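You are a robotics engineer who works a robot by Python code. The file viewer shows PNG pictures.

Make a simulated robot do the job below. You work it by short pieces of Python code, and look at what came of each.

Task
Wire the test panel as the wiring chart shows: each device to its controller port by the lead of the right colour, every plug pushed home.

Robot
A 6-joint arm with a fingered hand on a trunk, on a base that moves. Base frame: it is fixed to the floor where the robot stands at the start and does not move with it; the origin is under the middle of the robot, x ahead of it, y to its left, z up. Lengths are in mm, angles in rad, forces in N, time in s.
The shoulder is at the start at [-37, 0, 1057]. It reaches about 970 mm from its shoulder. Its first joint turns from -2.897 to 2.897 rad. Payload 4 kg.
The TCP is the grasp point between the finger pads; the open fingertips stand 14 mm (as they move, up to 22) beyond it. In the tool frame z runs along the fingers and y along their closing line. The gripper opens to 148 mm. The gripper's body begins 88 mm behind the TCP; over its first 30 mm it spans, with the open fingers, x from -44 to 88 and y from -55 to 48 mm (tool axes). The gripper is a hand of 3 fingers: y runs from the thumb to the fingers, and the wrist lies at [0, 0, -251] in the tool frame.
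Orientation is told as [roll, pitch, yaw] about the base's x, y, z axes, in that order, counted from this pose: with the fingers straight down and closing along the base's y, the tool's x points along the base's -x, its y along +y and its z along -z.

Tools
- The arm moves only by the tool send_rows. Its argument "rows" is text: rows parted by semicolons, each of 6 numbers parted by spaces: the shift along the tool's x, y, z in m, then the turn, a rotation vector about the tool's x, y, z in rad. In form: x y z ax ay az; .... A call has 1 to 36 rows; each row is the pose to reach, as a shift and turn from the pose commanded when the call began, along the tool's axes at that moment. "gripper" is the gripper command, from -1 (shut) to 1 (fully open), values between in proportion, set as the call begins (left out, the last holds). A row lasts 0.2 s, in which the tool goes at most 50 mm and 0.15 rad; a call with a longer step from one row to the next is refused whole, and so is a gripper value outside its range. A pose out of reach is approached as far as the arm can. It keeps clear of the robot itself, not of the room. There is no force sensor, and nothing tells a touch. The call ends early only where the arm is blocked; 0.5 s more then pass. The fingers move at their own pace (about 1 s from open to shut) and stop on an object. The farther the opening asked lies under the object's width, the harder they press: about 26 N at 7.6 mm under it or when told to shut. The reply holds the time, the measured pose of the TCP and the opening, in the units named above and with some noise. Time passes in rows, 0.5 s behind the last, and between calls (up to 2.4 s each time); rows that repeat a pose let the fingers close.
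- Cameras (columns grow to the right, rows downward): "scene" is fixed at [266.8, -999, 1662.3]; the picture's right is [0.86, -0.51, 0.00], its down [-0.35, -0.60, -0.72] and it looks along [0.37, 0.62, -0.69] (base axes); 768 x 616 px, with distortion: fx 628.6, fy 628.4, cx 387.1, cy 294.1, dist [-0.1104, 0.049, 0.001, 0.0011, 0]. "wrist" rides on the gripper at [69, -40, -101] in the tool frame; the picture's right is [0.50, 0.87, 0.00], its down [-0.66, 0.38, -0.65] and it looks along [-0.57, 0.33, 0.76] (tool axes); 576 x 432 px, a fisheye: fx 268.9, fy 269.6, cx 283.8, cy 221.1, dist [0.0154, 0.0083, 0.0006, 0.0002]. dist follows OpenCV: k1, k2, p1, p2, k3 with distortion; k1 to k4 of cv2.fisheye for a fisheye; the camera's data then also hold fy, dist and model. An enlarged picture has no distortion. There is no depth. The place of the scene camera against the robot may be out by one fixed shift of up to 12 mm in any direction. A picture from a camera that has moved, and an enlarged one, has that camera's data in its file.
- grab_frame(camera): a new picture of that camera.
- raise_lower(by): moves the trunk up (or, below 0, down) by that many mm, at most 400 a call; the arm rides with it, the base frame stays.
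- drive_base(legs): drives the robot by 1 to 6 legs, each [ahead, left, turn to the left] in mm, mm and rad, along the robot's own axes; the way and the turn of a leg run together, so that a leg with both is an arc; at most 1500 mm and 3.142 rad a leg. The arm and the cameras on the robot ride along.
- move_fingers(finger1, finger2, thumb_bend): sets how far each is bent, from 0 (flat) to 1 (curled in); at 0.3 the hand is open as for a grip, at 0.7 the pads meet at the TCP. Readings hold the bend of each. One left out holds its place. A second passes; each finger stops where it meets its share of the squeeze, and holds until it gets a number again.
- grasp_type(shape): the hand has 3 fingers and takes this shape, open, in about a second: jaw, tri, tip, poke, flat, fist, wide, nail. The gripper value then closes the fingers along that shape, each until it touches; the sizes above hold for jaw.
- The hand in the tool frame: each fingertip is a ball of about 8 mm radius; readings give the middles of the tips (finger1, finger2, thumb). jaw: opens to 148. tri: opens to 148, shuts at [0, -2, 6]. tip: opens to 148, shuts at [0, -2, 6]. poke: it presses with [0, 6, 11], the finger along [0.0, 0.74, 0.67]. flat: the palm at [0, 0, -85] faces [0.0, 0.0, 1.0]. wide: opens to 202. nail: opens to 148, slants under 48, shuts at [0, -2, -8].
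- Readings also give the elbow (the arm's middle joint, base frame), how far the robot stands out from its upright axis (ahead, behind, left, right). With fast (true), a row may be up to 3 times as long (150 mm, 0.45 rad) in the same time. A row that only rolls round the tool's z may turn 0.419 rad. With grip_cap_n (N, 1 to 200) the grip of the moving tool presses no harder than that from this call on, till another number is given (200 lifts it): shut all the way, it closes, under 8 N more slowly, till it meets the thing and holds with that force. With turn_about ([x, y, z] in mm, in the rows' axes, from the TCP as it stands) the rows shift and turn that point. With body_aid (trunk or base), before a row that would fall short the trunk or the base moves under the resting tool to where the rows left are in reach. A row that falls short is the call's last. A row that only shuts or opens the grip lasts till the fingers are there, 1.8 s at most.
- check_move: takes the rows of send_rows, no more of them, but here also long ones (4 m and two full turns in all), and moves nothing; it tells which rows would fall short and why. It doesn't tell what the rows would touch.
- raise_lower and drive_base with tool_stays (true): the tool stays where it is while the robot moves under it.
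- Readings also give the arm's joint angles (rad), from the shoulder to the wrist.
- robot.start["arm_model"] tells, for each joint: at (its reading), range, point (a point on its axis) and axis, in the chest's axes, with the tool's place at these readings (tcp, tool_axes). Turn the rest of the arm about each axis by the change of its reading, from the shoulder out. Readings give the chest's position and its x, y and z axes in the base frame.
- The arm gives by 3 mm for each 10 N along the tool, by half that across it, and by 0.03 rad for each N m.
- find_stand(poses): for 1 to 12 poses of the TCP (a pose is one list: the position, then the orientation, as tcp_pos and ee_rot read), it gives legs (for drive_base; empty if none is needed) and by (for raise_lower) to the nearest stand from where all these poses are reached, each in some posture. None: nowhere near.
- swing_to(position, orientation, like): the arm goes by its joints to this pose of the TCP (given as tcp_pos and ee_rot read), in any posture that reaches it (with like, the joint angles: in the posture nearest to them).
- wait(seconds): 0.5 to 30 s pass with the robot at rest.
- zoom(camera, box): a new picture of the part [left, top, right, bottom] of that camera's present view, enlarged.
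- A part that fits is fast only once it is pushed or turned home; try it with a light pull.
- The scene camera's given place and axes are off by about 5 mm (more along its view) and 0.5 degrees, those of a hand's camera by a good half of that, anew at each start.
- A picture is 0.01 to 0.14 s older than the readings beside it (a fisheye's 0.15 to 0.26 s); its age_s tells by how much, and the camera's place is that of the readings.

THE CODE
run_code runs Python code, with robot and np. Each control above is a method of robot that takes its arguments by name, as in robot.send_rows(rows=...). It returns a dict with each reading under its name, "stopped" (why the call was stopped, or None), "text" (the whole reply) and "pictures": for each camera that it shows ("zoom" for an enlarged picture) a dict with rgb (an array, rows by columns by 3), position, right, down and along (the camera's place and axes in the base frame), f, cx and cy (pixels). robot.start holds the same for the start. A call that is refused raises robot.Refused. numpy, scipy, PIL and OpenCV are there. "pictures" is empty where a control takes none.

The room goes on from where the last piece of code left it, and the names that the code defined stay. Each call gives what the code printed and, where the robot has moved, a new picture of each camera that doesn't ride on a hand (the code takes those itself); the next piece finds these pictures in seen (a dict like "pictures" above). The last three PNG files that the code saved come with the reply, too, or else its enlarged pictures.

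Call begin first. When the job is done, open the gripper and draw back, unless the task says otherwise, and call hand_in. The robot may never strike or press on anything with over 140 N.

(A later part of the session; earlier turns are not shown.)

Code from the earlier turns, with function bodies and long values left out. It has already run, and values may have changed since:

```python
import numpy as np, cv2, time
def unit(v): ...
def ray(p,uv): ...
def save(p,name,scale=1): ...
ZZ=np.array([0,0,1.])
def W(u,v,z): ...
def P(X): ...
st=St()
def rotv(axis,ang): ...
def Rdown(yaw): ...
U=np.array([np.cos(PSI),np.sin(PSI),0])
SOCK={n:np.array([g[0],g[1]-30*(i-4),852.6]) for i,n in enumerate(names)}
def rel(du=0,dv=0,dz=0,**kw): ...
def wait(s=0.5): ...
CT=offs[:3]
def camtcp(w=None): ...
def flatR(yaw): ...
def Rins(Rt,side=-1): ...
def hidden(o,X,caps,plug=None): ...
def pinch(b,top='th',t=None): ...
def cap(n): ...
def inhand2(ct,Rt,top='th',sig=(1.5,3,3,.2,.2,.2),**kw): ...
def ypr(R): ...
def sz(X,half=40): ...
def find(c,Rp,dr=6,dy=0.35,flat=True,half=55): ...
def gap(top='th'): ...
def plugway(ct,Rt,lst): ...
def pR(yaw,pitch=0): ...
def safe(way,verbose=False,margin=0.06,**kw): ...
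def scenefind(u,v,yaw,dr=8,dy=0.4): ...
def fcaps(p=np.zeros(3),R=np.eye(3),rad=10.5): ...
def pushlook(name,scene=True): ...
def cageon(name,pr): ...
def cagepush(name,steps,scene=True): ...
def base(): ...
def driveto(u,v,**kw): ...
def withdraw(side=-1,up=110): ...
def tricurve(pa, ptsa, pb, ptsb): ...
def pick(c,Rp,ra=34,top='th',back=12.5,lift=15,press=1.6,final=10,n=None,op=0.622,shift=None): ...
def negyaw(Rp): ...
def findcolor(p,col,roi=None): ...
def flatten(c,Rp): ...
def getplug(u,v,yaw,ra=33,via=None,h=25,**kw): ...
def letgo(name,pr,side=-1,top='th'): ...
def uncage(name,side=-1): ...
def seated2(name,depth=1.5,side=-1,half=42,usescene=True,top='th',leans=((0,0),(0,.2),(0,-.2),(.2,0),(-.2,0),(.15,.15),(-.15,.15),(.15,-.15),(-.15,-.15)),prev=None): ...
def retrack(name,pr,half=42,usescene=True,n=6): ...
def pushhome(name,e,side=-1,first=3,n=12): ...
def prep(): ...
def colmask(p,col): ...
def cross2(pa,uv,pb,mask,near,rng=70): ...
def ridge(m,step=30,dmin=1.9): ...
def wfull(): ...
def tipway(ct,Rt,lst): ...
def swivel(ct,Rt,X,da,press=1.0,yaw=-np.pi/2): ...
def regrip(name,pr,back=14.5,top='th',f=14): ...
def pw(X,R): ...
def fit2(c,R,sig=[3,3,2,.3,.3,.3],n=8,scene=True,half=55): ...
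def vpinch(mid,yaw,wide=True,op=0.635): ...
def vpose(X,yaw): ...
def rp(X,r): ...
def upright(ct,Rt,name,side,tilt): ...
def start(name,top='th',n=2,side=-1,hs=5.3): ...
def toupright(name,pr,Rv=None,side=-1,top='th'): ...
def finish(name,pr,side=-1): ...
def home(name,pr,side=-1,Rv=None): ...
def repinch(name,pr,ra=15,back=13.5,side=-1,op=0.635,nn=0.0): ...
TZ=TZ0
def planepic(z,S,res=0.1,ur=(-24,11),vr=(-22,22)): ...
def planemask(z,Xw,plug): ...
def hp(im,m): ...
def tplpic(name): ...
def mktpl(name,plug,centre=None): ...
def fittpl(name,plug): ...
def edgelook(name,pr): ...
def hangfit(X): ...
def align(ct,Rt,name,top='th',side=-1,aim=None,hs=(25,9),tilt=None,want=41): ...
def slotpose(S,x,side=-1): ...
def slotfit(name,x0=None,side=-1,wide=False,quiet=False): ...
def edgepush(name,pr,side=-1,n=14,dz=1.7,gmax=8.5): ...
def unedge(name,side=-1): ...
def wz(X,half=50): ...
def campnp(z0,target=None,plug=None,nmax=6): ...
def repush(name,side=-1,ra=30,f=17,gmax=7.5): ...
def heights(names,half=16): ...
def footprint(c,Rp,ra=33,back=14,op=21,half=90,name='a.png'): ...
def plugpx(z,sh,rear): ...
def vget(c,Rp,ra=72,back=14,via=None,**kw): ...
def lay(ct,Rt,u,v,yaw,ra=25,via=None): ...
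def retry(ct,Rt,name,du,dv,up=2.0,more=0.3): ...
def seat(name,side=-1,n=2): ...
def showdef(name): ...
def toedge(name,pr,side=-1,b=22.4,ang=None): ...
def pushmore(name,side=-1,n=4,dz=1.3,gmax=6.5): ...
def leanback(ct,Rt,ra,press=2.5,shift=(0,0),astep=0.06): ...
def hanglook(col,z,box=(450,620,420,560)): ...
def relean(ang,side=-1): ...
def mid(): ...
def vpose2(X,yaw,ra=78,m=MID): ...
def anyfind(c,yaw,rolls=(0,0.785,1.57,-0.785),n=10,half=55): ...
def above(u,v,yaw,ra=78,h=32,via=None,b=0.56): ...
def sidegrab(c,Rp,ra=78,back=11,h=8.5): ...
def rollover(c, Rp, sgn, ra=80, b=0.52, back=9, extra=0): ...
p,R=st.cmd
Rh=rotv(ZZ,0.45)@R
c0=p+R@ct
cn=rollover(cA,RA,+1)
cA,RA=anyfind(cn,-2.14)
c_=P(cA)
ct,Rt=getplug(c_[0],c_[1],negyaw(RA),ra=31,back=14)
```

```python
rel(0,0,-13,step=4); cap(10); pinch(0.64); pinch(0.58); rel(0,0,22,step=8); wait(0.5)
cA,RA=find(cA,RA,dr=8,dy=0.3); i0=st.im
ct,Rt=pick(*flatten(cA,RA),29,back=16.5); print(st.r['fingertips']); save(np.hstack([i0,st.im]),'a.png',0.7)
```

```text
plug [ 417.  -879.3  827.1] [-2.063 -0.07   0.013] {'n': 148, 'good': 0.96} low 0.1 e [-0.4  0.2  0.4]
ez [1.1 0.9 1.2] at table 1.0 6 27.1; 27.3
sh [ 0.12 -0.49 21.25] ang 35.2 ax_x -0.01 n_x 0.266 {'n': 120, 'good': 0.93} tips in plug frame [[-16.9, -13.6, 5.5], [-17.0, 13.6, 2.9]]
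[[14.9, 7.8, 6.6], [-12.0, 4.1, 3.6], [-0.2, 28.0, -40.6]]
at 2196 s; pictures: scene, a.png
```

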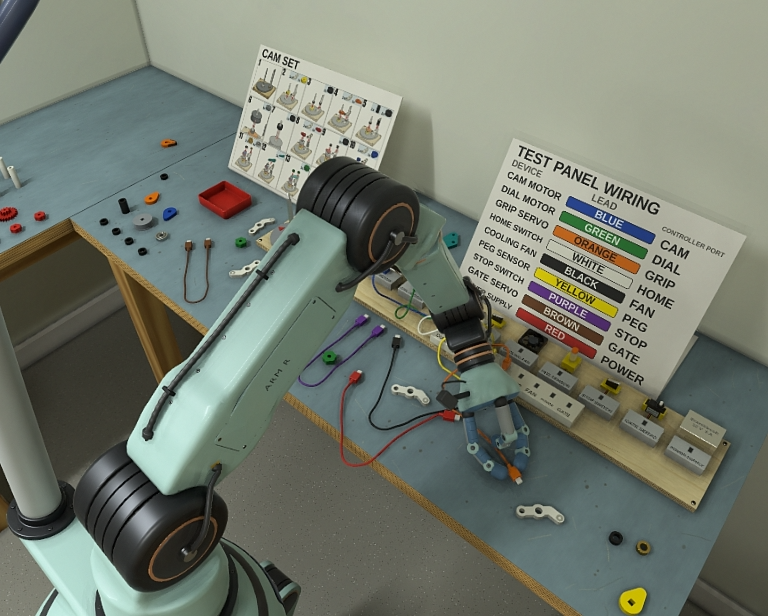

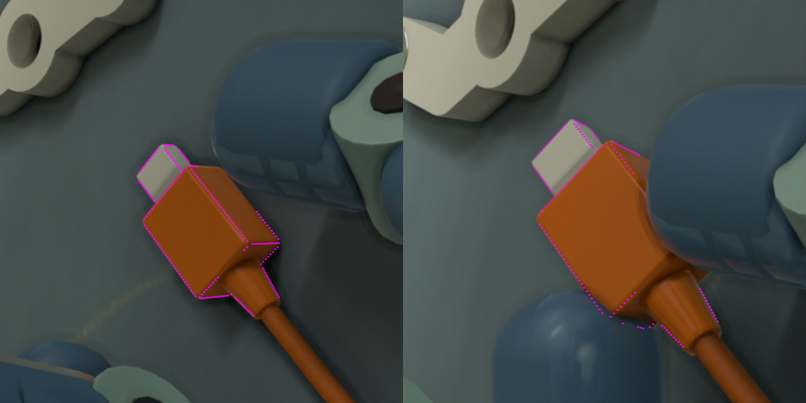

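```python
rel(0,0,-13,step=4); cap(10); pinch(0.64); pinch(0.58); rel(0,0,22,step=8); wait(0.5)
cA,RA=find(cA,RA,dr=8,dy=0.3); i0=st.im
ct,Rt=pick(*flatten(cA,RA),32,back=15,press=2.6); print(st.r['fingertips']); save(np.hstack([i0,st.im]),'a.png',0.7)
```

```text
plug [ 417.  -880.3  827.2] [-2.023 -0.079 -0.002] {'n': 151, 'good': 0.93} low 0.4 e [-1.9 -0.9  1.4]
ez [1.3 0.3 0.5] at table 2.8 6 28.8; 8 26.6; 26.2
sh [ 1.25 -0.94 17.77] ang 37.2 ax_x 0.021 n_x 0.088 {'n': 105, 'good': 0.95} tips in plug frame [[-13.6, -13.7, 2.5], [-13.9, 12.5, 2.1]]
[[14.8, 6.4, 5.9], [-11.3, 4.8, 5.0], [-0.3, 27.3, -40.8]]
at 2215 s; pictures: scene, a.png
```

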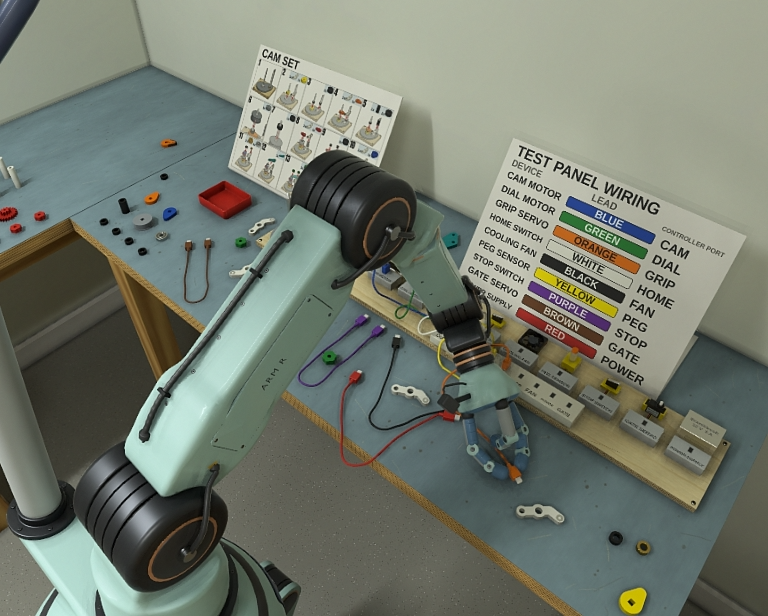

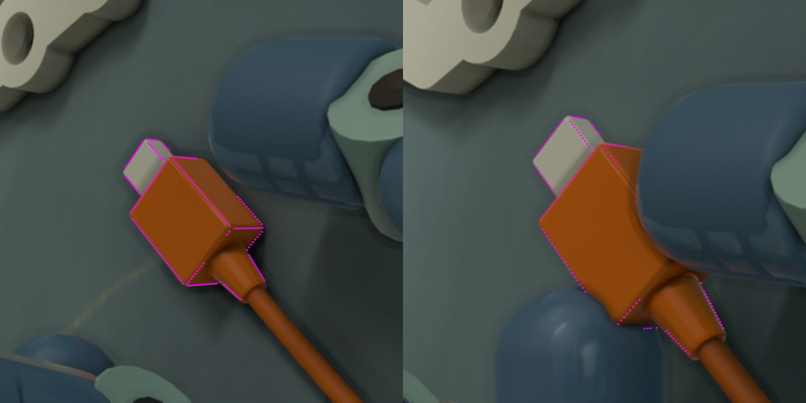

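```python
name='dGRIP'; S=W(*SOCK[name])
safe(plugway(ct,Rt,[(W(430,-850,930),pR(-1.9,0)),(W(480,-780,1040),pR(-1.3,0.2)),(W(520,-700,1050),pR(-0.9,0.7)),(W(570,-645,1010),pR(-0.9,1.15)),(W(608,-612,955),pR(-1.25,1.4))]),step=13,astep=0.06); wait(0.5); print(gap())
ct,Rt=inhand2(ct,Rt); i0=st.im
save(sz(W(570,-680,900),80)['rgb'],'a.png'); save(wfull()['rgb'],'b.png',1.5)
```

```text
26.16447973876033
sh [ 1.51 -2.11 16.98] ang 41.5 ax_x 0.031 n_x 0.059 {'n': 114, 'good': 0.95} tips in plug frame [[-13.5, -13.6, 1.8], [-13.9, 12.5, 2.0]]
at 2226 s; pictures: scene, a.png, b.png
```

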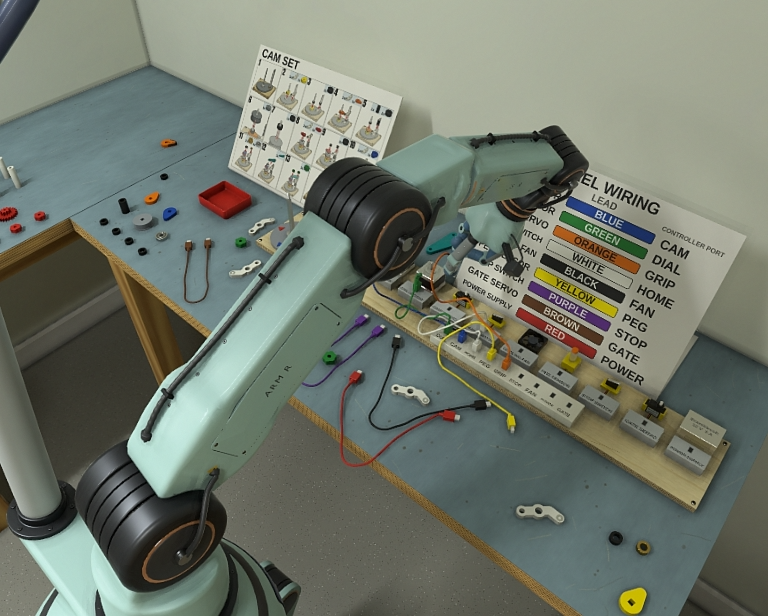

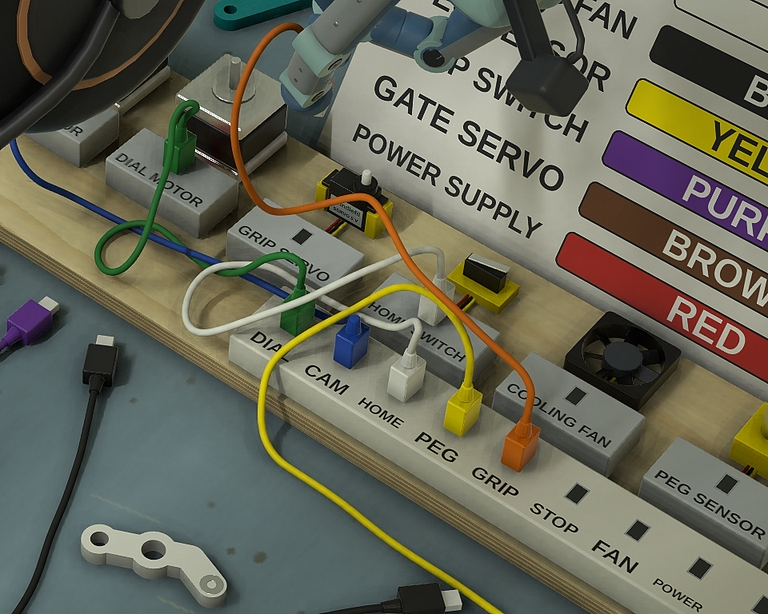

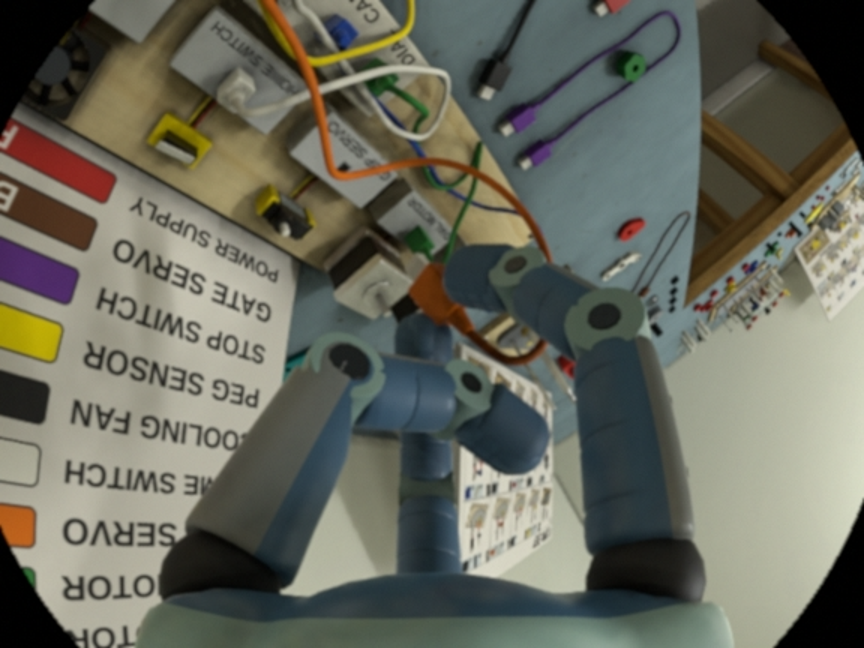

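```python
Ri=rotv(U,-0.11)@Rins(Rt); tip=ct+8*Rt[:,0]
safe([(S+ZZ*30-Ri@tip,Ri)],step=10,astep=0.05,free=True); wait(0.5); ct,Rt=inhand2(ct,Rt)
save(sz(W(590,-650,890),60)['rgb'],'a.png'); save(wz(S+ZZ*15,120)['rgb'],'b.png',1.3)
```

```text
sh [ 1.2  -1.83 17.72] ang 40.2 ax_x 0.014 n_x 0.118 {'n': 114, 'good': 0.91} tips in plug frame [[-14.1, -13.5, 3.0], [-14.2, 12.6, 1.7]]
at 2228 s; pictures: scene, a.png, b.png
```

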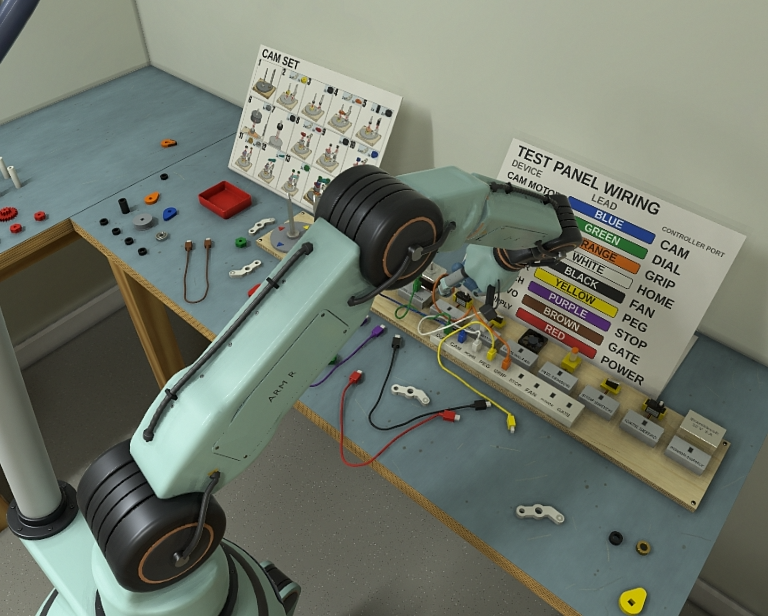

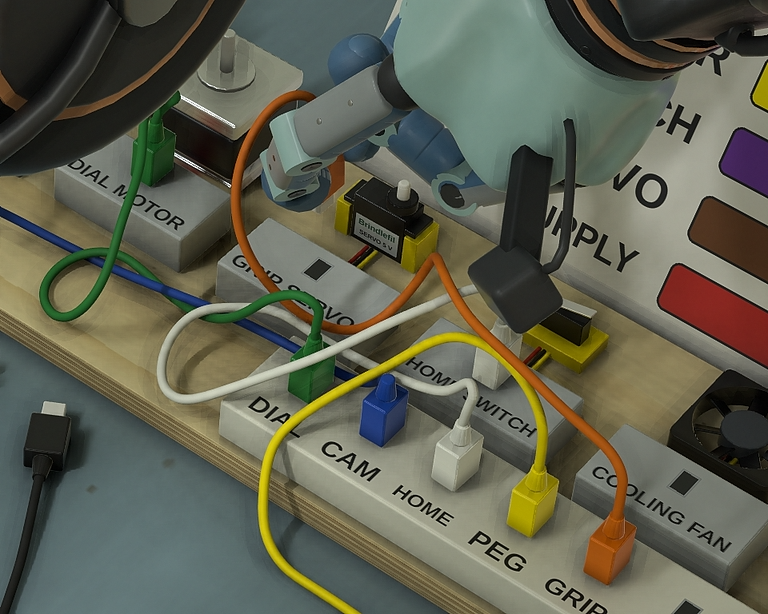

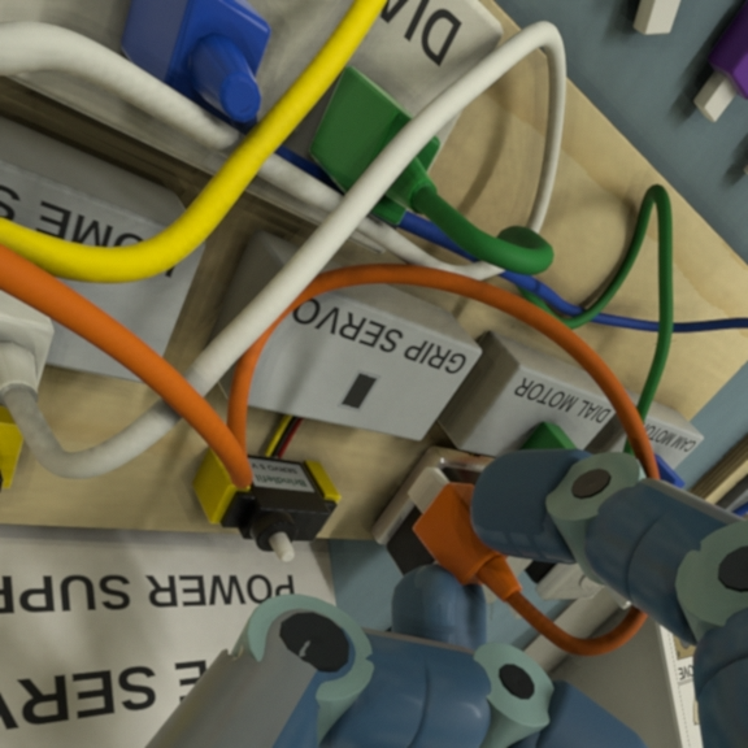

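```python
Ri=rotv(U,-0.10)@Rins(Rt); tip=ct+8*Rt[:,0]
safe([(S+ZZ*9-Ri@tip,Ri)],step=8,astep=0.05); wait(0.5); ct,Rt=inhand2(ct,Rt)
save(sz(W(590,-650,890),60)['rgb'],'a.png'); save(wz(S+ZZ*8,80)['rgb'],'b.png',1.3)
```

```text
sh [ 1.34 -1.85 17.4 ] ang 41.1 ax_x 0.024 n_x 0.067 {'n': 112, 'good': 0.88} tips in plug frame [[-13.8, -13.7, 2.3], [-14.0, 12.5, 2.3]]
at 2230 s; pictures: scene, a.png, b.png
```

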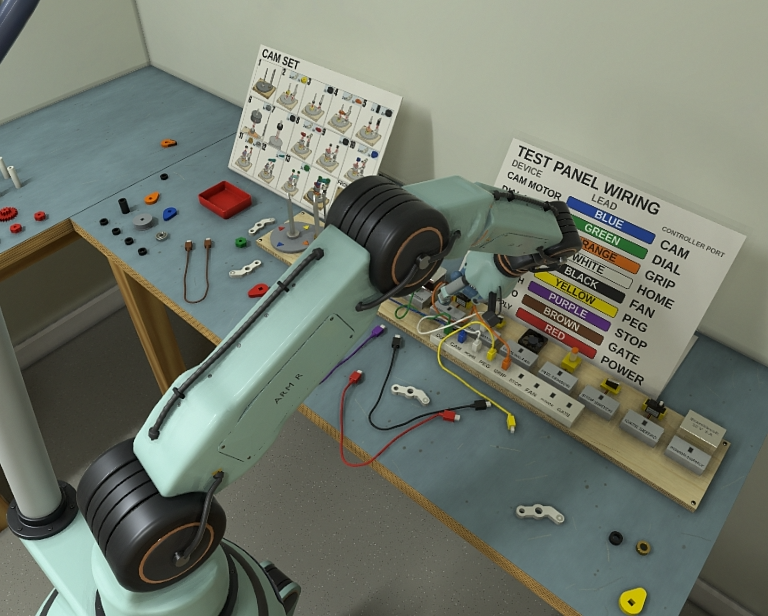

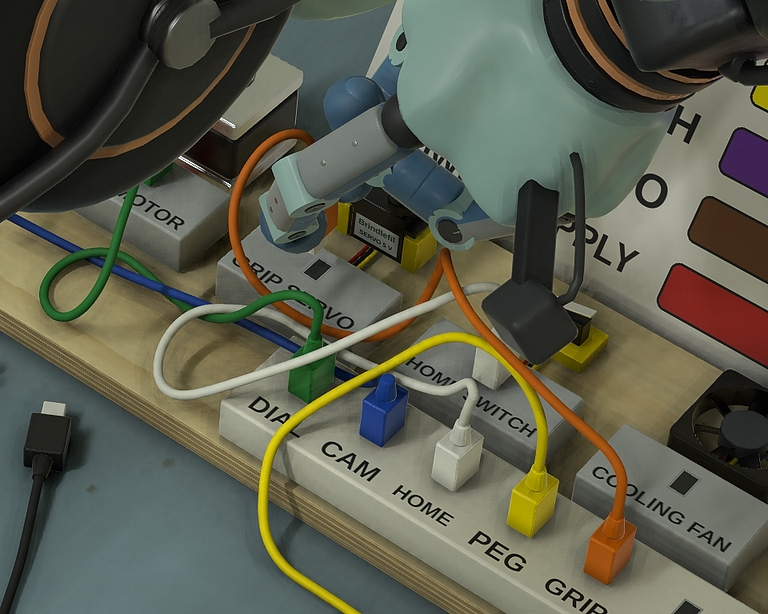

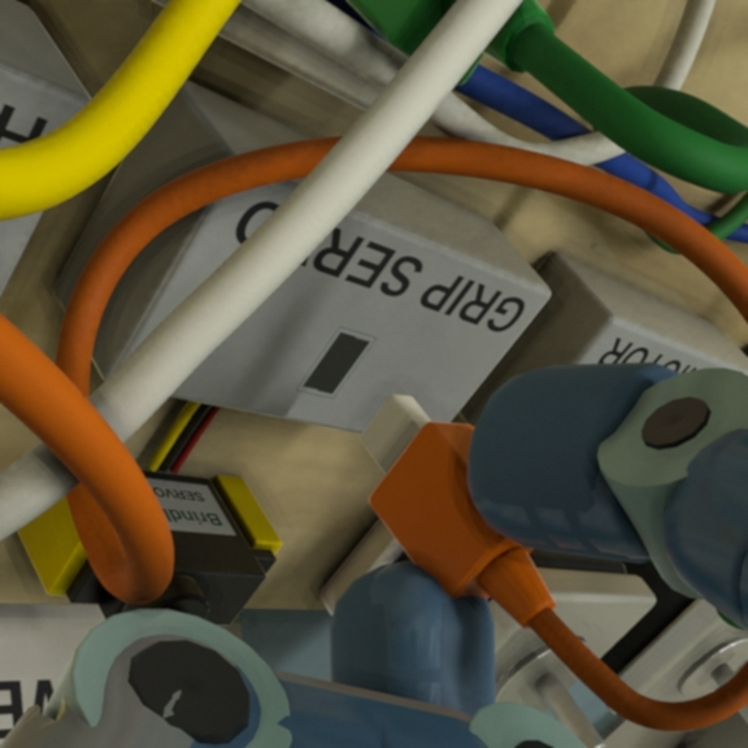

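```python
zs_=sz(W(590,-650,890),60); zw_=wz(S+ZZ*8,80)
n_=np.cross(ray(zw_,(470/1.3,20/1.3)),ray(zw_,(150/1.3,370/1.3))); o_=zw_['position']; pts=[]
for uv in [(300,364),(360,335),(420,308)]:
    d_=ray(zs_,uv); pts.append(zs_['position']+d_*((o_-zs_['position'])@n_)/(d_@n_)); print(P(pts[-1]).round(1))
src='''
st.extra=[]
def planemask(z,Xw,plug):
    p,R=camtcp(z); sub=Xw[::8,::8]; pl=None if plug is None else (p+R@plug[0],R@plug[1])
    h=hidden(z['position'],sub.reshape(-1,3),fcaps(p,R,12.5)+st.extra,pl).reshape(sub.shape[:2])
    return cv2.resize(cv2.dilate(h.astype(np.uint8),np.ones((3,3))),Xw.shape[1::-1],interpolation=cv2.INTER_NEAREST)==0
'''
open('lib26.py','a').write(src); exec(src)
L=np.linspace(pts[0],pts[2],5); st.extra=[(L[i],L[i+1],2.9) for i in range(4)]
p,R=camtcp(zw_); tip=ct+8*Rt[:,0]
for tl in (0.1,0.15,0.2):
    Ri=rotv(U,-tl)@Rins(Rt); cam=S-ZZ*2-Ri@tip+Ri@CT; d_=unit(S-cam); e_=unit(pts[2]-pts[0]); nn=unit(np.cross(d_,e_)); print(tl,P(cam).round(0),'strand off the sight line',((pts[1]-cam)@nn).round(1))
```

```text
[ 560.7 -638.7  876.5]
[ 580.5 -648.5  881.6]
[ 597.7 -660.   889. ]
0.1 [ 559. -708.  932.] strand off the sight line 4.8
0.15 [ 559. -704.  937.] strand off the sight line 7.8
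0.2 [ 559. -700.  942.] strand off the sight line 10.8
at 2230 s; pictures: 4983_zoom.png, 4984_zoom.png
```

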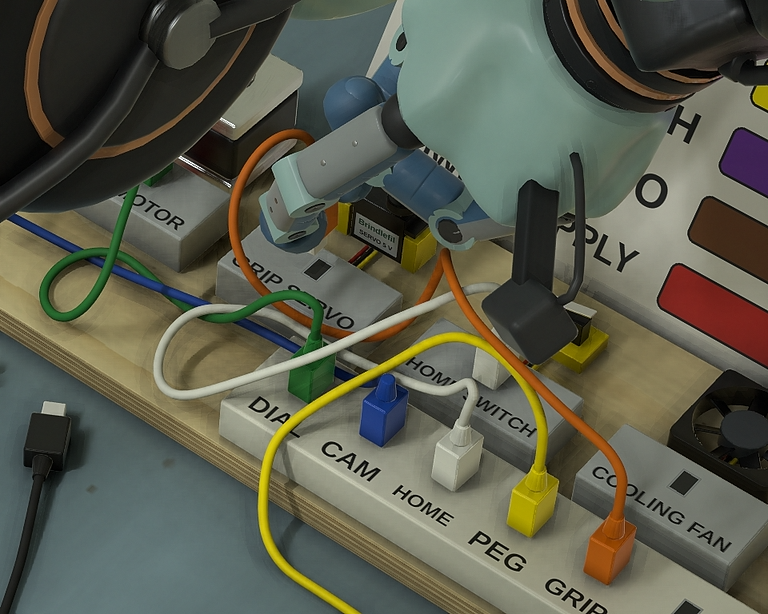

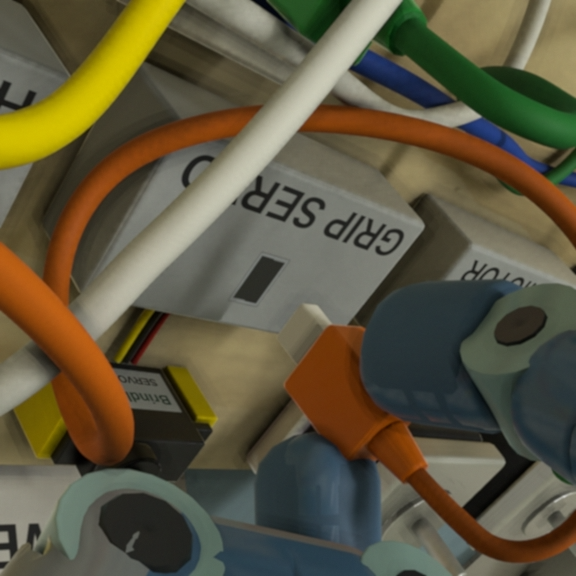

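```python
ct,Rt=align(ct,Rt,name,aim=(-0.5,-0.15),tilt=0.18,hs=(9,)); save(sz(W(600,-640,885),45)['rgb'],'b.png')
```

```text
avgfit [ 1.3  -1.83 17.45] sd [0.03 0.01 0.06] {'n': 113, 'good': 0.9} tips in plug frame [[-13.7, -13.7, 2.4], [-14.0, 12.4, 2.4]]
tip [-0.54  0.79  9.93] diff [-0.57  0.78  0.96] lean [-0.002 -0.18 ] tw -0.008 moved [0.09 0.04 0.05] 0.87 pnp 1 0.0 (True, 0.98)
tip [-0.83  0.53  4.26] diff [-0.89  1.46  1.21] lean [-0.002 -0.181] tw 0.001 moved [0.08 0.04 0.04] 0.97 pnp 1 0.0 (True, 0.97)
tip [-1.11 -1.16  3.58] diff [-1.44  0.32  2.13] lean [-0.    -0.182] tw -0.001 moved [0.1  0.05 0.03] 0.97 pnp 1 0.0 (True, 0.97)
tip [ 0.   -0.34  0.9 ] diff [-0.81  0.33  1.37] lean [-0.001 -0.181] tw -0.0 moved [0.2  0.16 0.1 ] 0.97 pnp 1 0.0 (True, 0.95)
tip [-0.62  0.32  0.21] diff [-1.08  0.85  1.78] lean [-0.    -0.181] tw 0.001 moved [0.91 0.62 0.15] 0.96 pnp 1 0.0 (True, 0.96)
tip [-0.77  0.06 -0.88] diff [-1.24  0.59  1.99] lean [ 0.    -0.182] tw -0.0 moved [0.61 0.42 0.38] 0.96 pnp 1 0.0 (True, 0.97)
tilt 0.18
at 2236 s; pictures: scene, a.png, b.png
```

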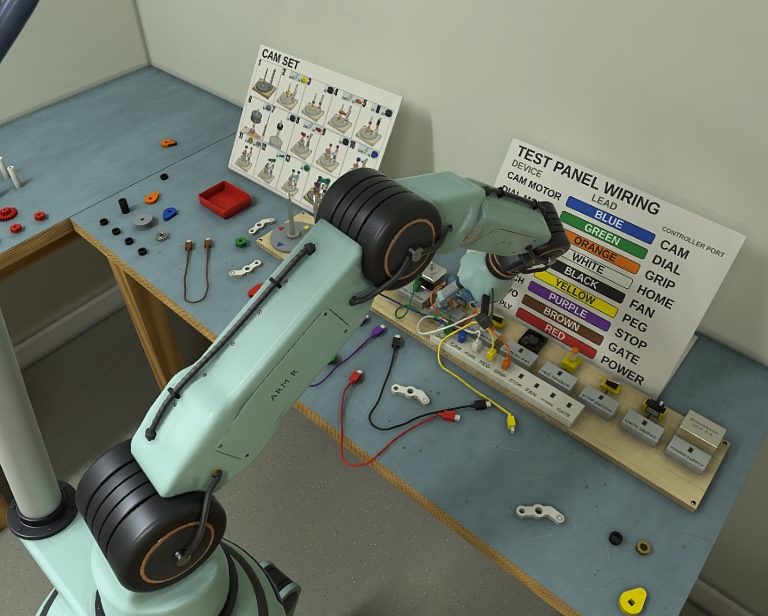

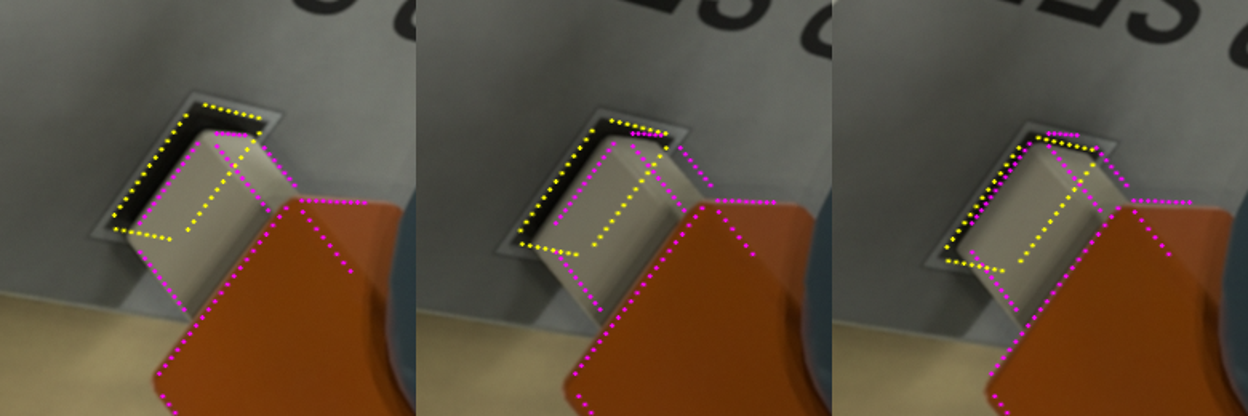

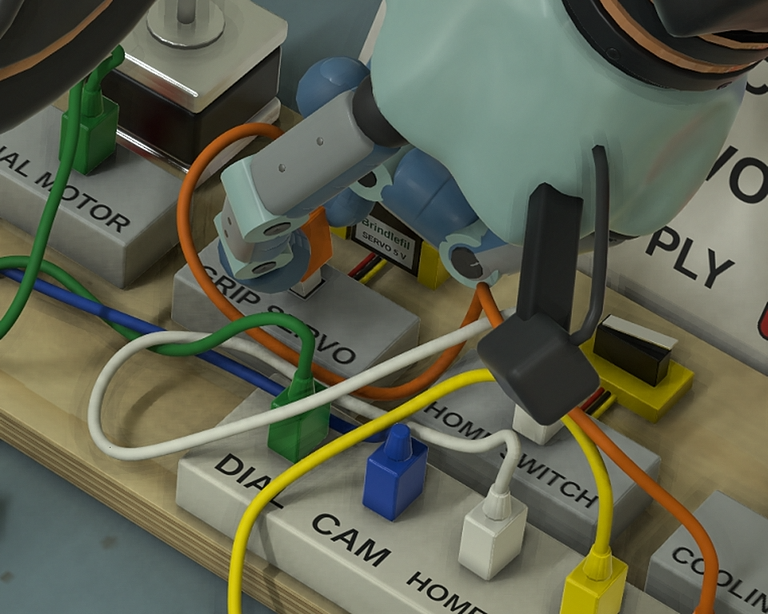

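```python
rel(0,0,-0.4); ct,Rt=upright(ct,Rt,name,-1,0.19)
pr=seat(name,n=3)
```

```text
tip [-0.32 -0.44 -1.12] diff [-0.96  0.72  1.53] lean [ 0.007 -0.157] tw 0.009 moved [0.95 0.87 0.73] 0.95 pnp 1 0.0 (True, 0.98)
tip [-0.04 -0.17 -1.16] diff [-0.55  1.02  2.06] lean [-0.001 -0.107] tw 0.008 moved [0.81 0.53 0.38] 0.96 pnp 1 0.0 (True, 0.97)
tip [-0.64 -1.05 -0.61] diff [-1.13  0.33  2.27] lean [-0.    -0.058] tw 0.011 moved [1.04 0.8  0.38] 0.94 pnp 1 0.0 (True, 0.97)
dGRIP h 5.8 lean [-0.04 -0.13] tw -0.03 off [-0.1  0.1] sc 0.8 pin [-14.3  -1.6   5.5] gap 25.2 give [-1.2  0.2  2.2] pnp 1
dGRIP h 6.0 lean [-0.01  0.01] tw -0.05 off [0.  0.1] sc 0.85 pin [-14.3  -0.9   3.8] gap 25.5 give [-0.2  0.8  1.3] pnp 1
dGRIP h 5.9 lean [-0.03  0.  ] tw -0.04 off [-0.1  0.1] sc 0.85 pin [-14.1  -1.    3.9] gap 25.5 give [-0.1  0.6  1.9] pnp 1
dGRIP h 5.7 lean [-0.  0.] tw -0.06 off [-0.1  0.1] sc 0.85 pin [-13.6  -0.9   3.5] gap 25.5 give [-0.1  1.   2.3] pnp 1
at 2245 s; pictures: scene, b.png, a.png
```

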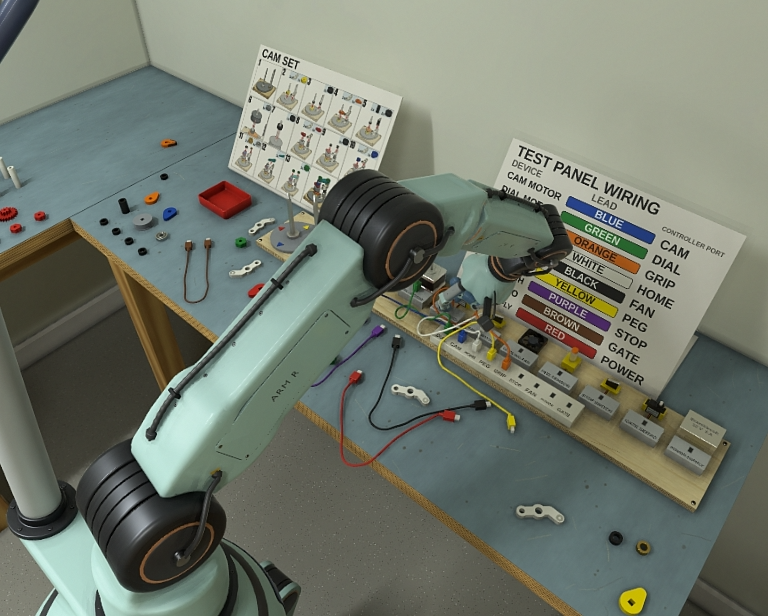

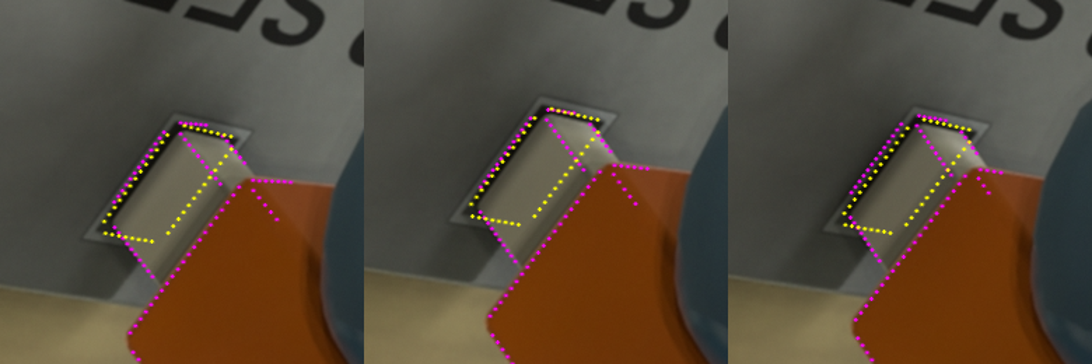

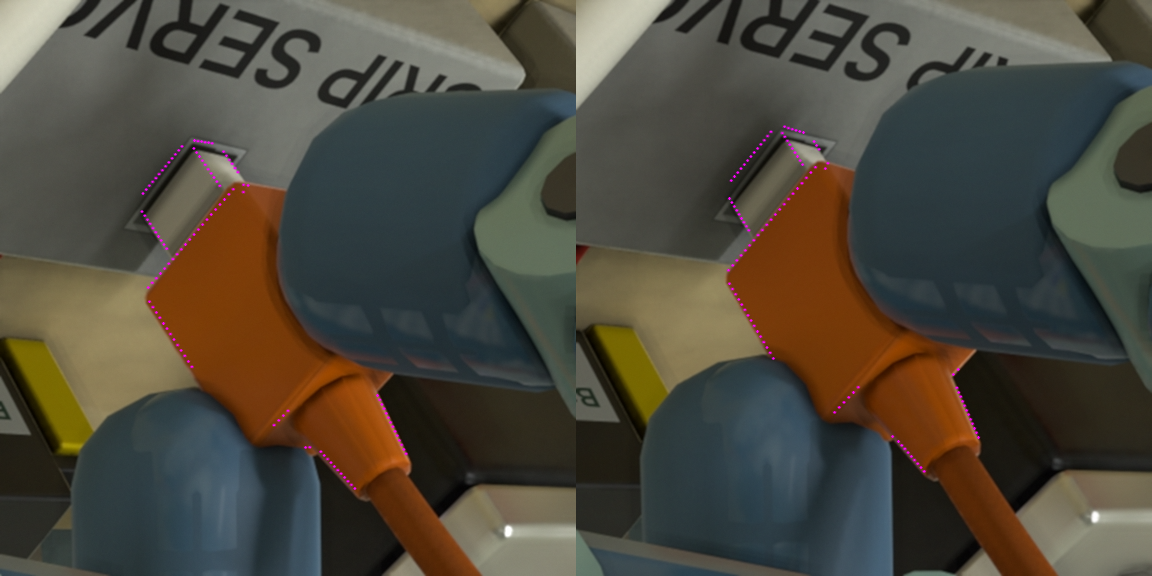

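```python
pr=toedge(name,pr)
if abs(st.pin[2])<3.6 and st.pin[0]<-20 and st.h<7: pr=edgepush(name,pr)
```

```text
dGRIP h 6.0 lean [0.01 0.01] tw -0.08 off [-0.1  0.3] sc 0.81 pin [-22.1  -1.1  -3.3] gap 30.2 give [-1.4  0.6  0.7] pnp 1
   want [ 0.7 -0.   0.6]
dGRIP h 6.0 lean [0.01 0.08] tw -0.05 off [-0.1  0.2] sc 0.82 pin [-22.7  -0.8  -0.9] gap 19.9 give [-1.3  0.4  1.2] pnp 1
dGRIP h 6.3 lean [-0.    0.01] tw -0.06 off [-0.1  0.1] sc 0.82 pin [-22.8  -0.7  -1. ] gap 19.9 give [-1.2  0.6  1.5] pnp 1
dGRIP h 5.7 lean [-0.02  0.03] tw -0.06 off [0.2 0.1] sc 0.82 pin [-24.7  -1.2  -1.1] gap 19.5 give [-1.   0.9  1.8] pnp 1
dGRIP h 5.6 lean [-0.    0.03] tw -0.05 off [0.1 0.1] sc 0.83 pin [-24.   -0.6  -1.6] gap 19.5 give [-0.8  0.8  2.6] pnp 1
dGRIP h 4.9 lean [-0.01  0.  ] tw -0.05 off [0.1 0. ] sc 0.82 pin [-24.2  -1.4  -0.8] gap 20.5 give [-0.9  0.1  3.9] pnp 1
dGRIP h 4.4 lean [-0.    0.02] tw -0.05 off [0.1 0.1] sc 0.83 pin [-23.8  -1.2  -1.2] gap 20.5 give [-0.7  0.   4.6] pnp 1
dGRIP h 4.1 lean [-0.   -0.01] tw -0.05 off [ 0.1 -0. ] sc 0.84 pin [-22.8  -0.6  -1.2] gap 20.3 give [-0.9  0.1  5.4] pnp 1
dGRIP h 3.7 lean [ 0.   -0.01] tw -0.05 off [0. 0.] sc 0.84 pin [-21.9   0.5  -1.6] gap 19.4 give [-0.4  0.4  5.8] pnp 1
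dGRIP h 0.6 lean [-0.02 -0.02] tw -0.05 off [0.2 0.1] sc 0.84 pin [-22.1   0.3  -1.5] gap 19.4 give [-0.   0.7  4.6] pnp 1
dGRIP h -0.1 lean [-0.   -0.01] tw -0.06 off [0.2 0. ] sc 0.82 pin [-21.9   0.2  -1.4] gap 19.4 give [-0.3  0.3  5.4] pnp 1
at 2262 s; pictures: scene, b.png, a.png
```

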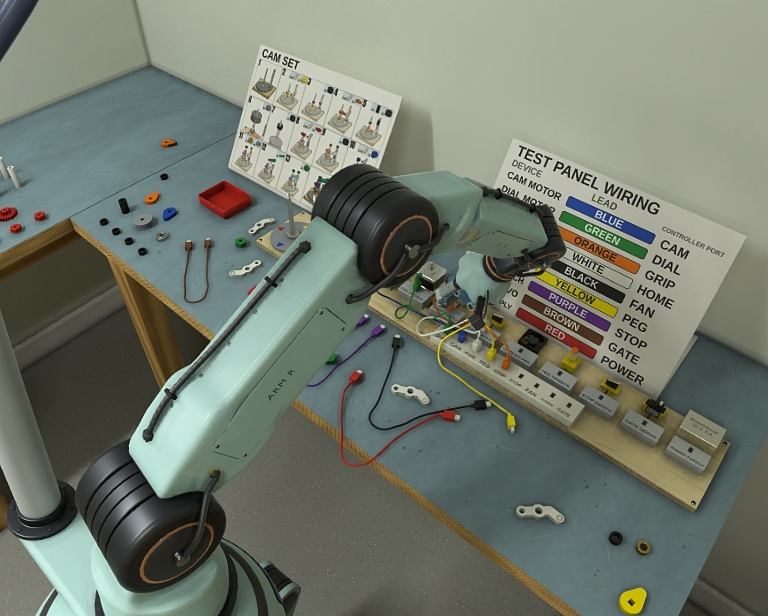

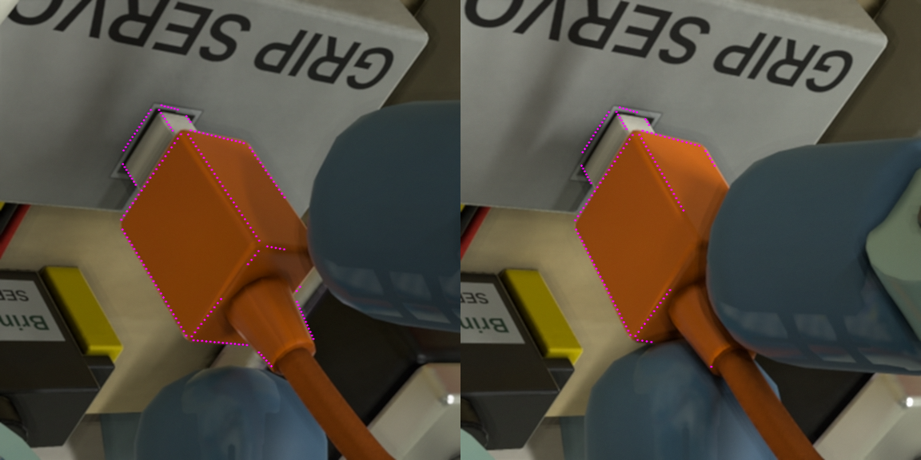

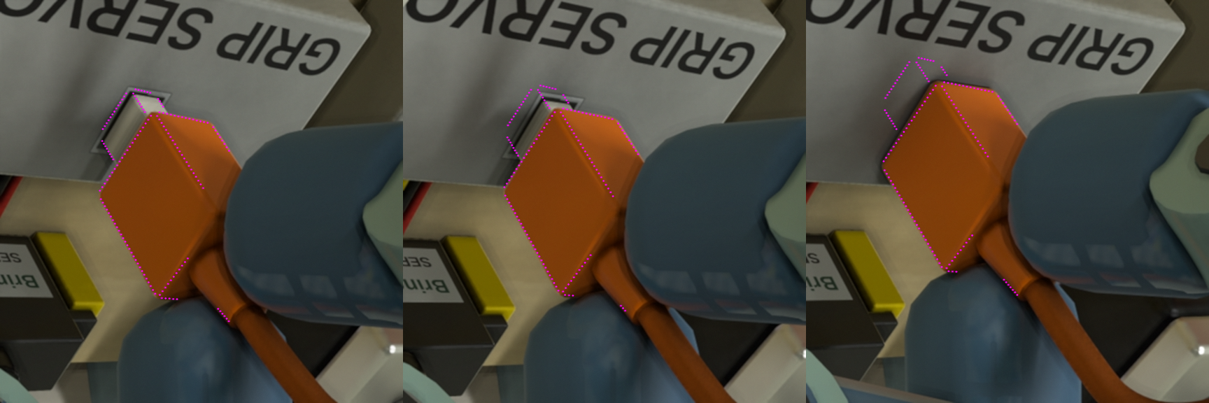

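```python
pr=unedge(name); st.tpl=None; st.extra=[]; withdraw(); print(P(st.cmd[0]).round(0))
safe([(W(520,-600,1080),Rdown(0))],free=True); wait(0.5)
heights(['dGRIP','dHOME','GRIP'])
z=sz(W(490,-680,850),130); save(z['rgb'],'a.png')
c1,R1=scenefind(525,-487,0); c2,R2=scenefind(525,-527,0); footprint(c1,R1,33,14,half=120,name='c.png');
```

```text
last give 7.1
dGRIP h -0.8 lean [-0.06 -0.08] tw -0.07 off [ 0. -0.] sc 0.76 pin [-29.1  -2.6  -4.6] gap 45.5 give [-0.5  0.8  0.3] pnp 1
[ 605. -646.  989.]
dGRIP [ 0.06 -0.11  0.18] {'n': 81, 'good': 0.93}
dHOME [-0.03  0.05 -0.03] {'n': 80, 'good': 0.9}
GRIP [ 0.05 -0.12 -0.7 ] {'n': 74, 'good': 1.0}
scene plug [ 520.6 -486.2  826.4] [-0.014 -0.024 -0.012] {'n': 168, 'good': 0.97}
scene plug [ 520.6 -526.2  826.2] [-0.013 -0.021 -0.01 ] {'n': 166, 'good': 0.99}
at 2273 s; pictures: scene, b.png, a.png, c.png
```

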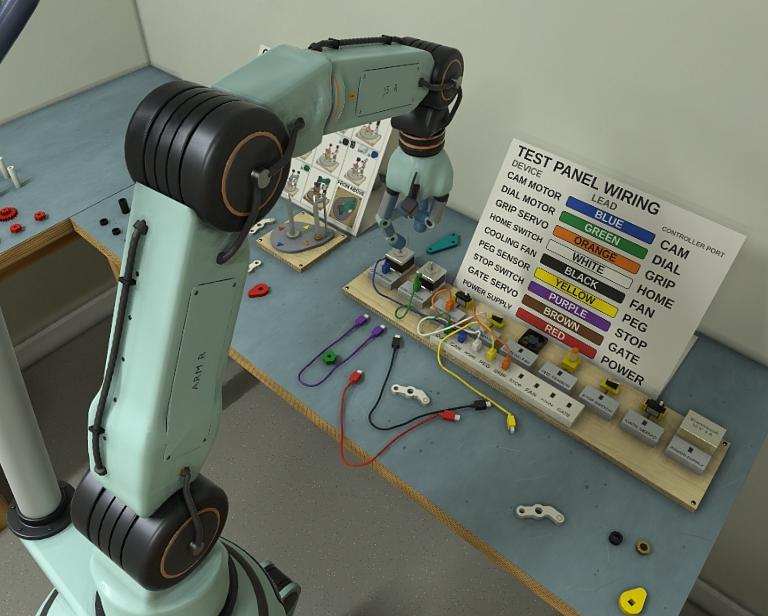

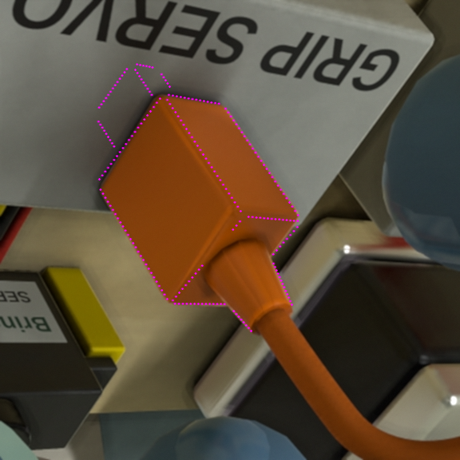

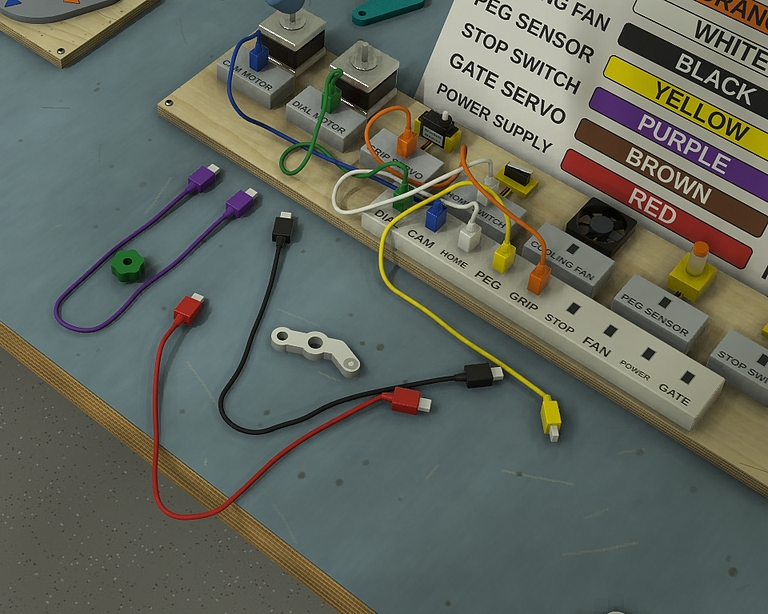

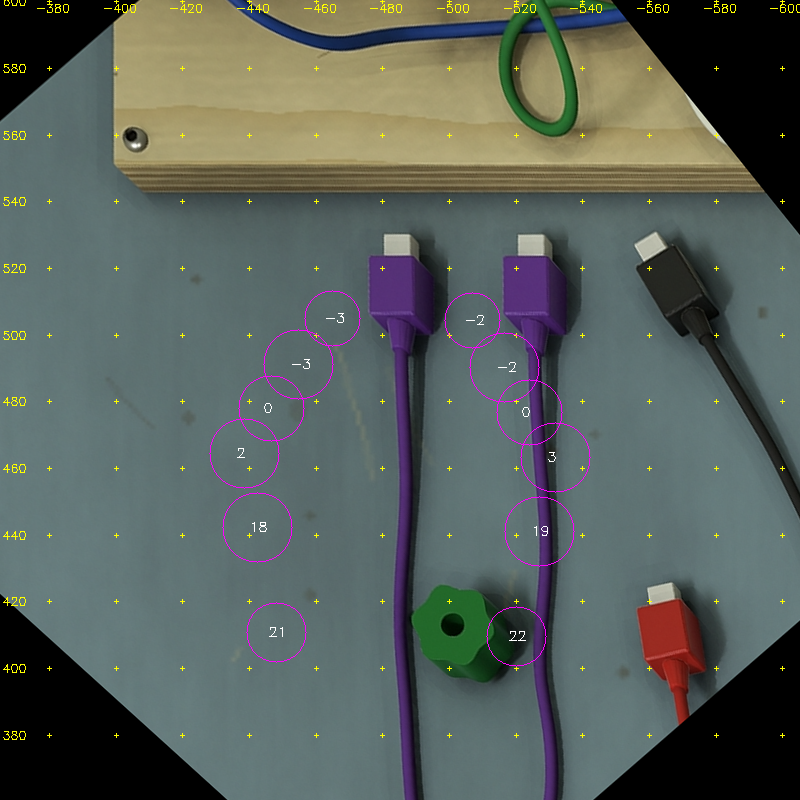

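```python
driveto(46,-830)
c_=P(c1); ct,Rt=getplug(c_[0],c_[1],-0.014,ra=36,back=14.5,press=2.4,op=0.63,via=[(W(500,-560,1050),Rdown(0.9))]); print(st.r['fingertips'],st.r['joint angles'])
```

```text
base [  46.32 -831.09    0.  ] tcp [ 523. -774. 1080.] [535.0, 307.0, 356.0, 260.0]
plug [ 519.7 -487.6  826.5] [-0.002 -0.022  0.044] {'n': 102, 'good': 0.99} low 0.1 e [ 0.8 -1.5  0.4]
ez [1.1 0.7 0.1] at table 1.8 6 28.2; 26.9
sh [-2.82  0.14 18.29] ang 39.0 ax_x 0.024 n_x -0.253 {'n': 116, 'good': 0.99} tips in plug frame [[-14.5, -13.0, 1.2], [-14.7, 13.8, 3.6]]
[[9.1, 6.0, 4.0], [-17.4, 9.2, 7.1], [-0.3, 28.5, -39.0]] [-0.866, 0.637, 0.0, 2.002, -1.983, 0.845, -0.517]
at 2292 s; pictures: scene, b.png
```

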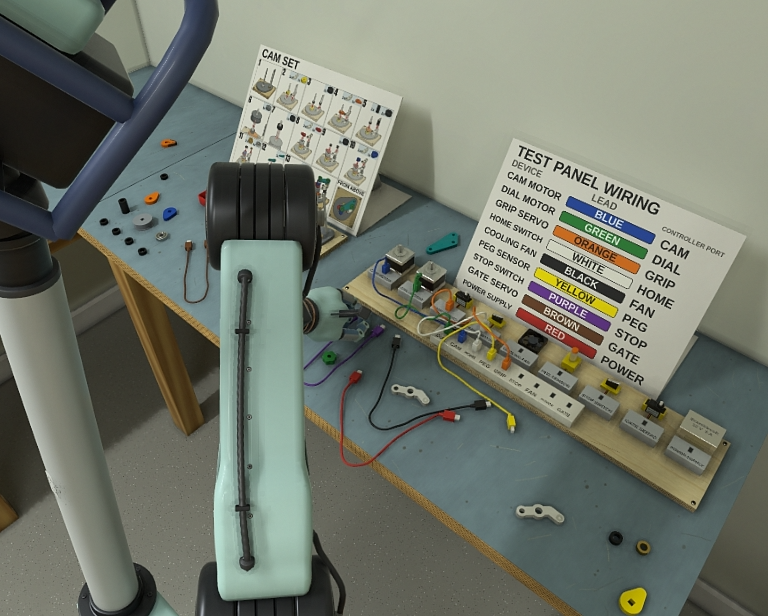

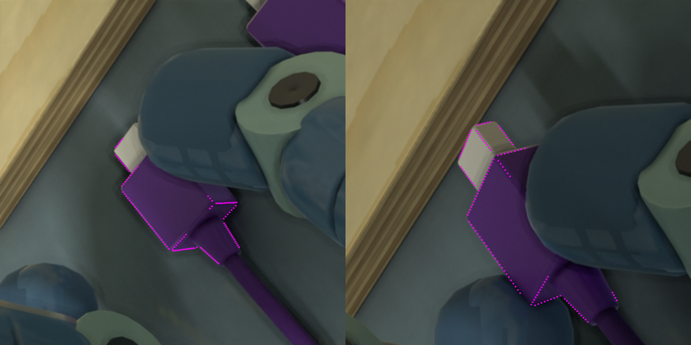

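```python
src='''
def putdown(dz=13):
    rel(0,0,-dz,step=4); cap(10); pinch(0.64); pinch(0.58); rel(0,0,22,step=8); wait(0.5)
def repick(c,Rp,ra=32,back=15,press=2.6,**kw):
    c2,R2=find(c,Rp,dr=8,dy=0.3); i0=st.im
    if st.info['good']<0.75: save(i0,'a.png'); raise RuntimeError('check the plug')
    ct,Rt=pick(*flatten(c2,R2),ra,back=back,press=press,**kw); print(st.r['fingertips']); save(np.hstack([i0,st.im]),'a.png',0.7); return ct,Rt
'''
open('lib26.py','a').write(src); exec(src)
rel(-3,27,0,step=6); putdown()
ct,Rt=repick(W(516.5,-459,TZ+5),flatR(0.05),ra=32)
```

```text
plug [ 517.6 -459.4  826.1] [ 0.124 -0.017  0.003] {'n': 159, 'good': 0.94} low 0.2 e [ 1.2 -1.4 -0.5]
ez [0.7 0.6 0.7] at table 2.1 6 30.0; 8 26.6; 26.1
sh [ 0.4  -0.58 18.3 ] ang 34.2 ax_x 0.026 n_x 0.008 {'n': 109, 'good': 0.94} tips in plug frame [[-14.3, -13.2, 1.6], [-14.2, 13.0, 2.1]]
[[13.2, 6.4, 5.3], [-12.9, 5.4, 5.6], [-0.6, 27.0, -39.4]]
at 2312 s; pictures: scene, a.png
```

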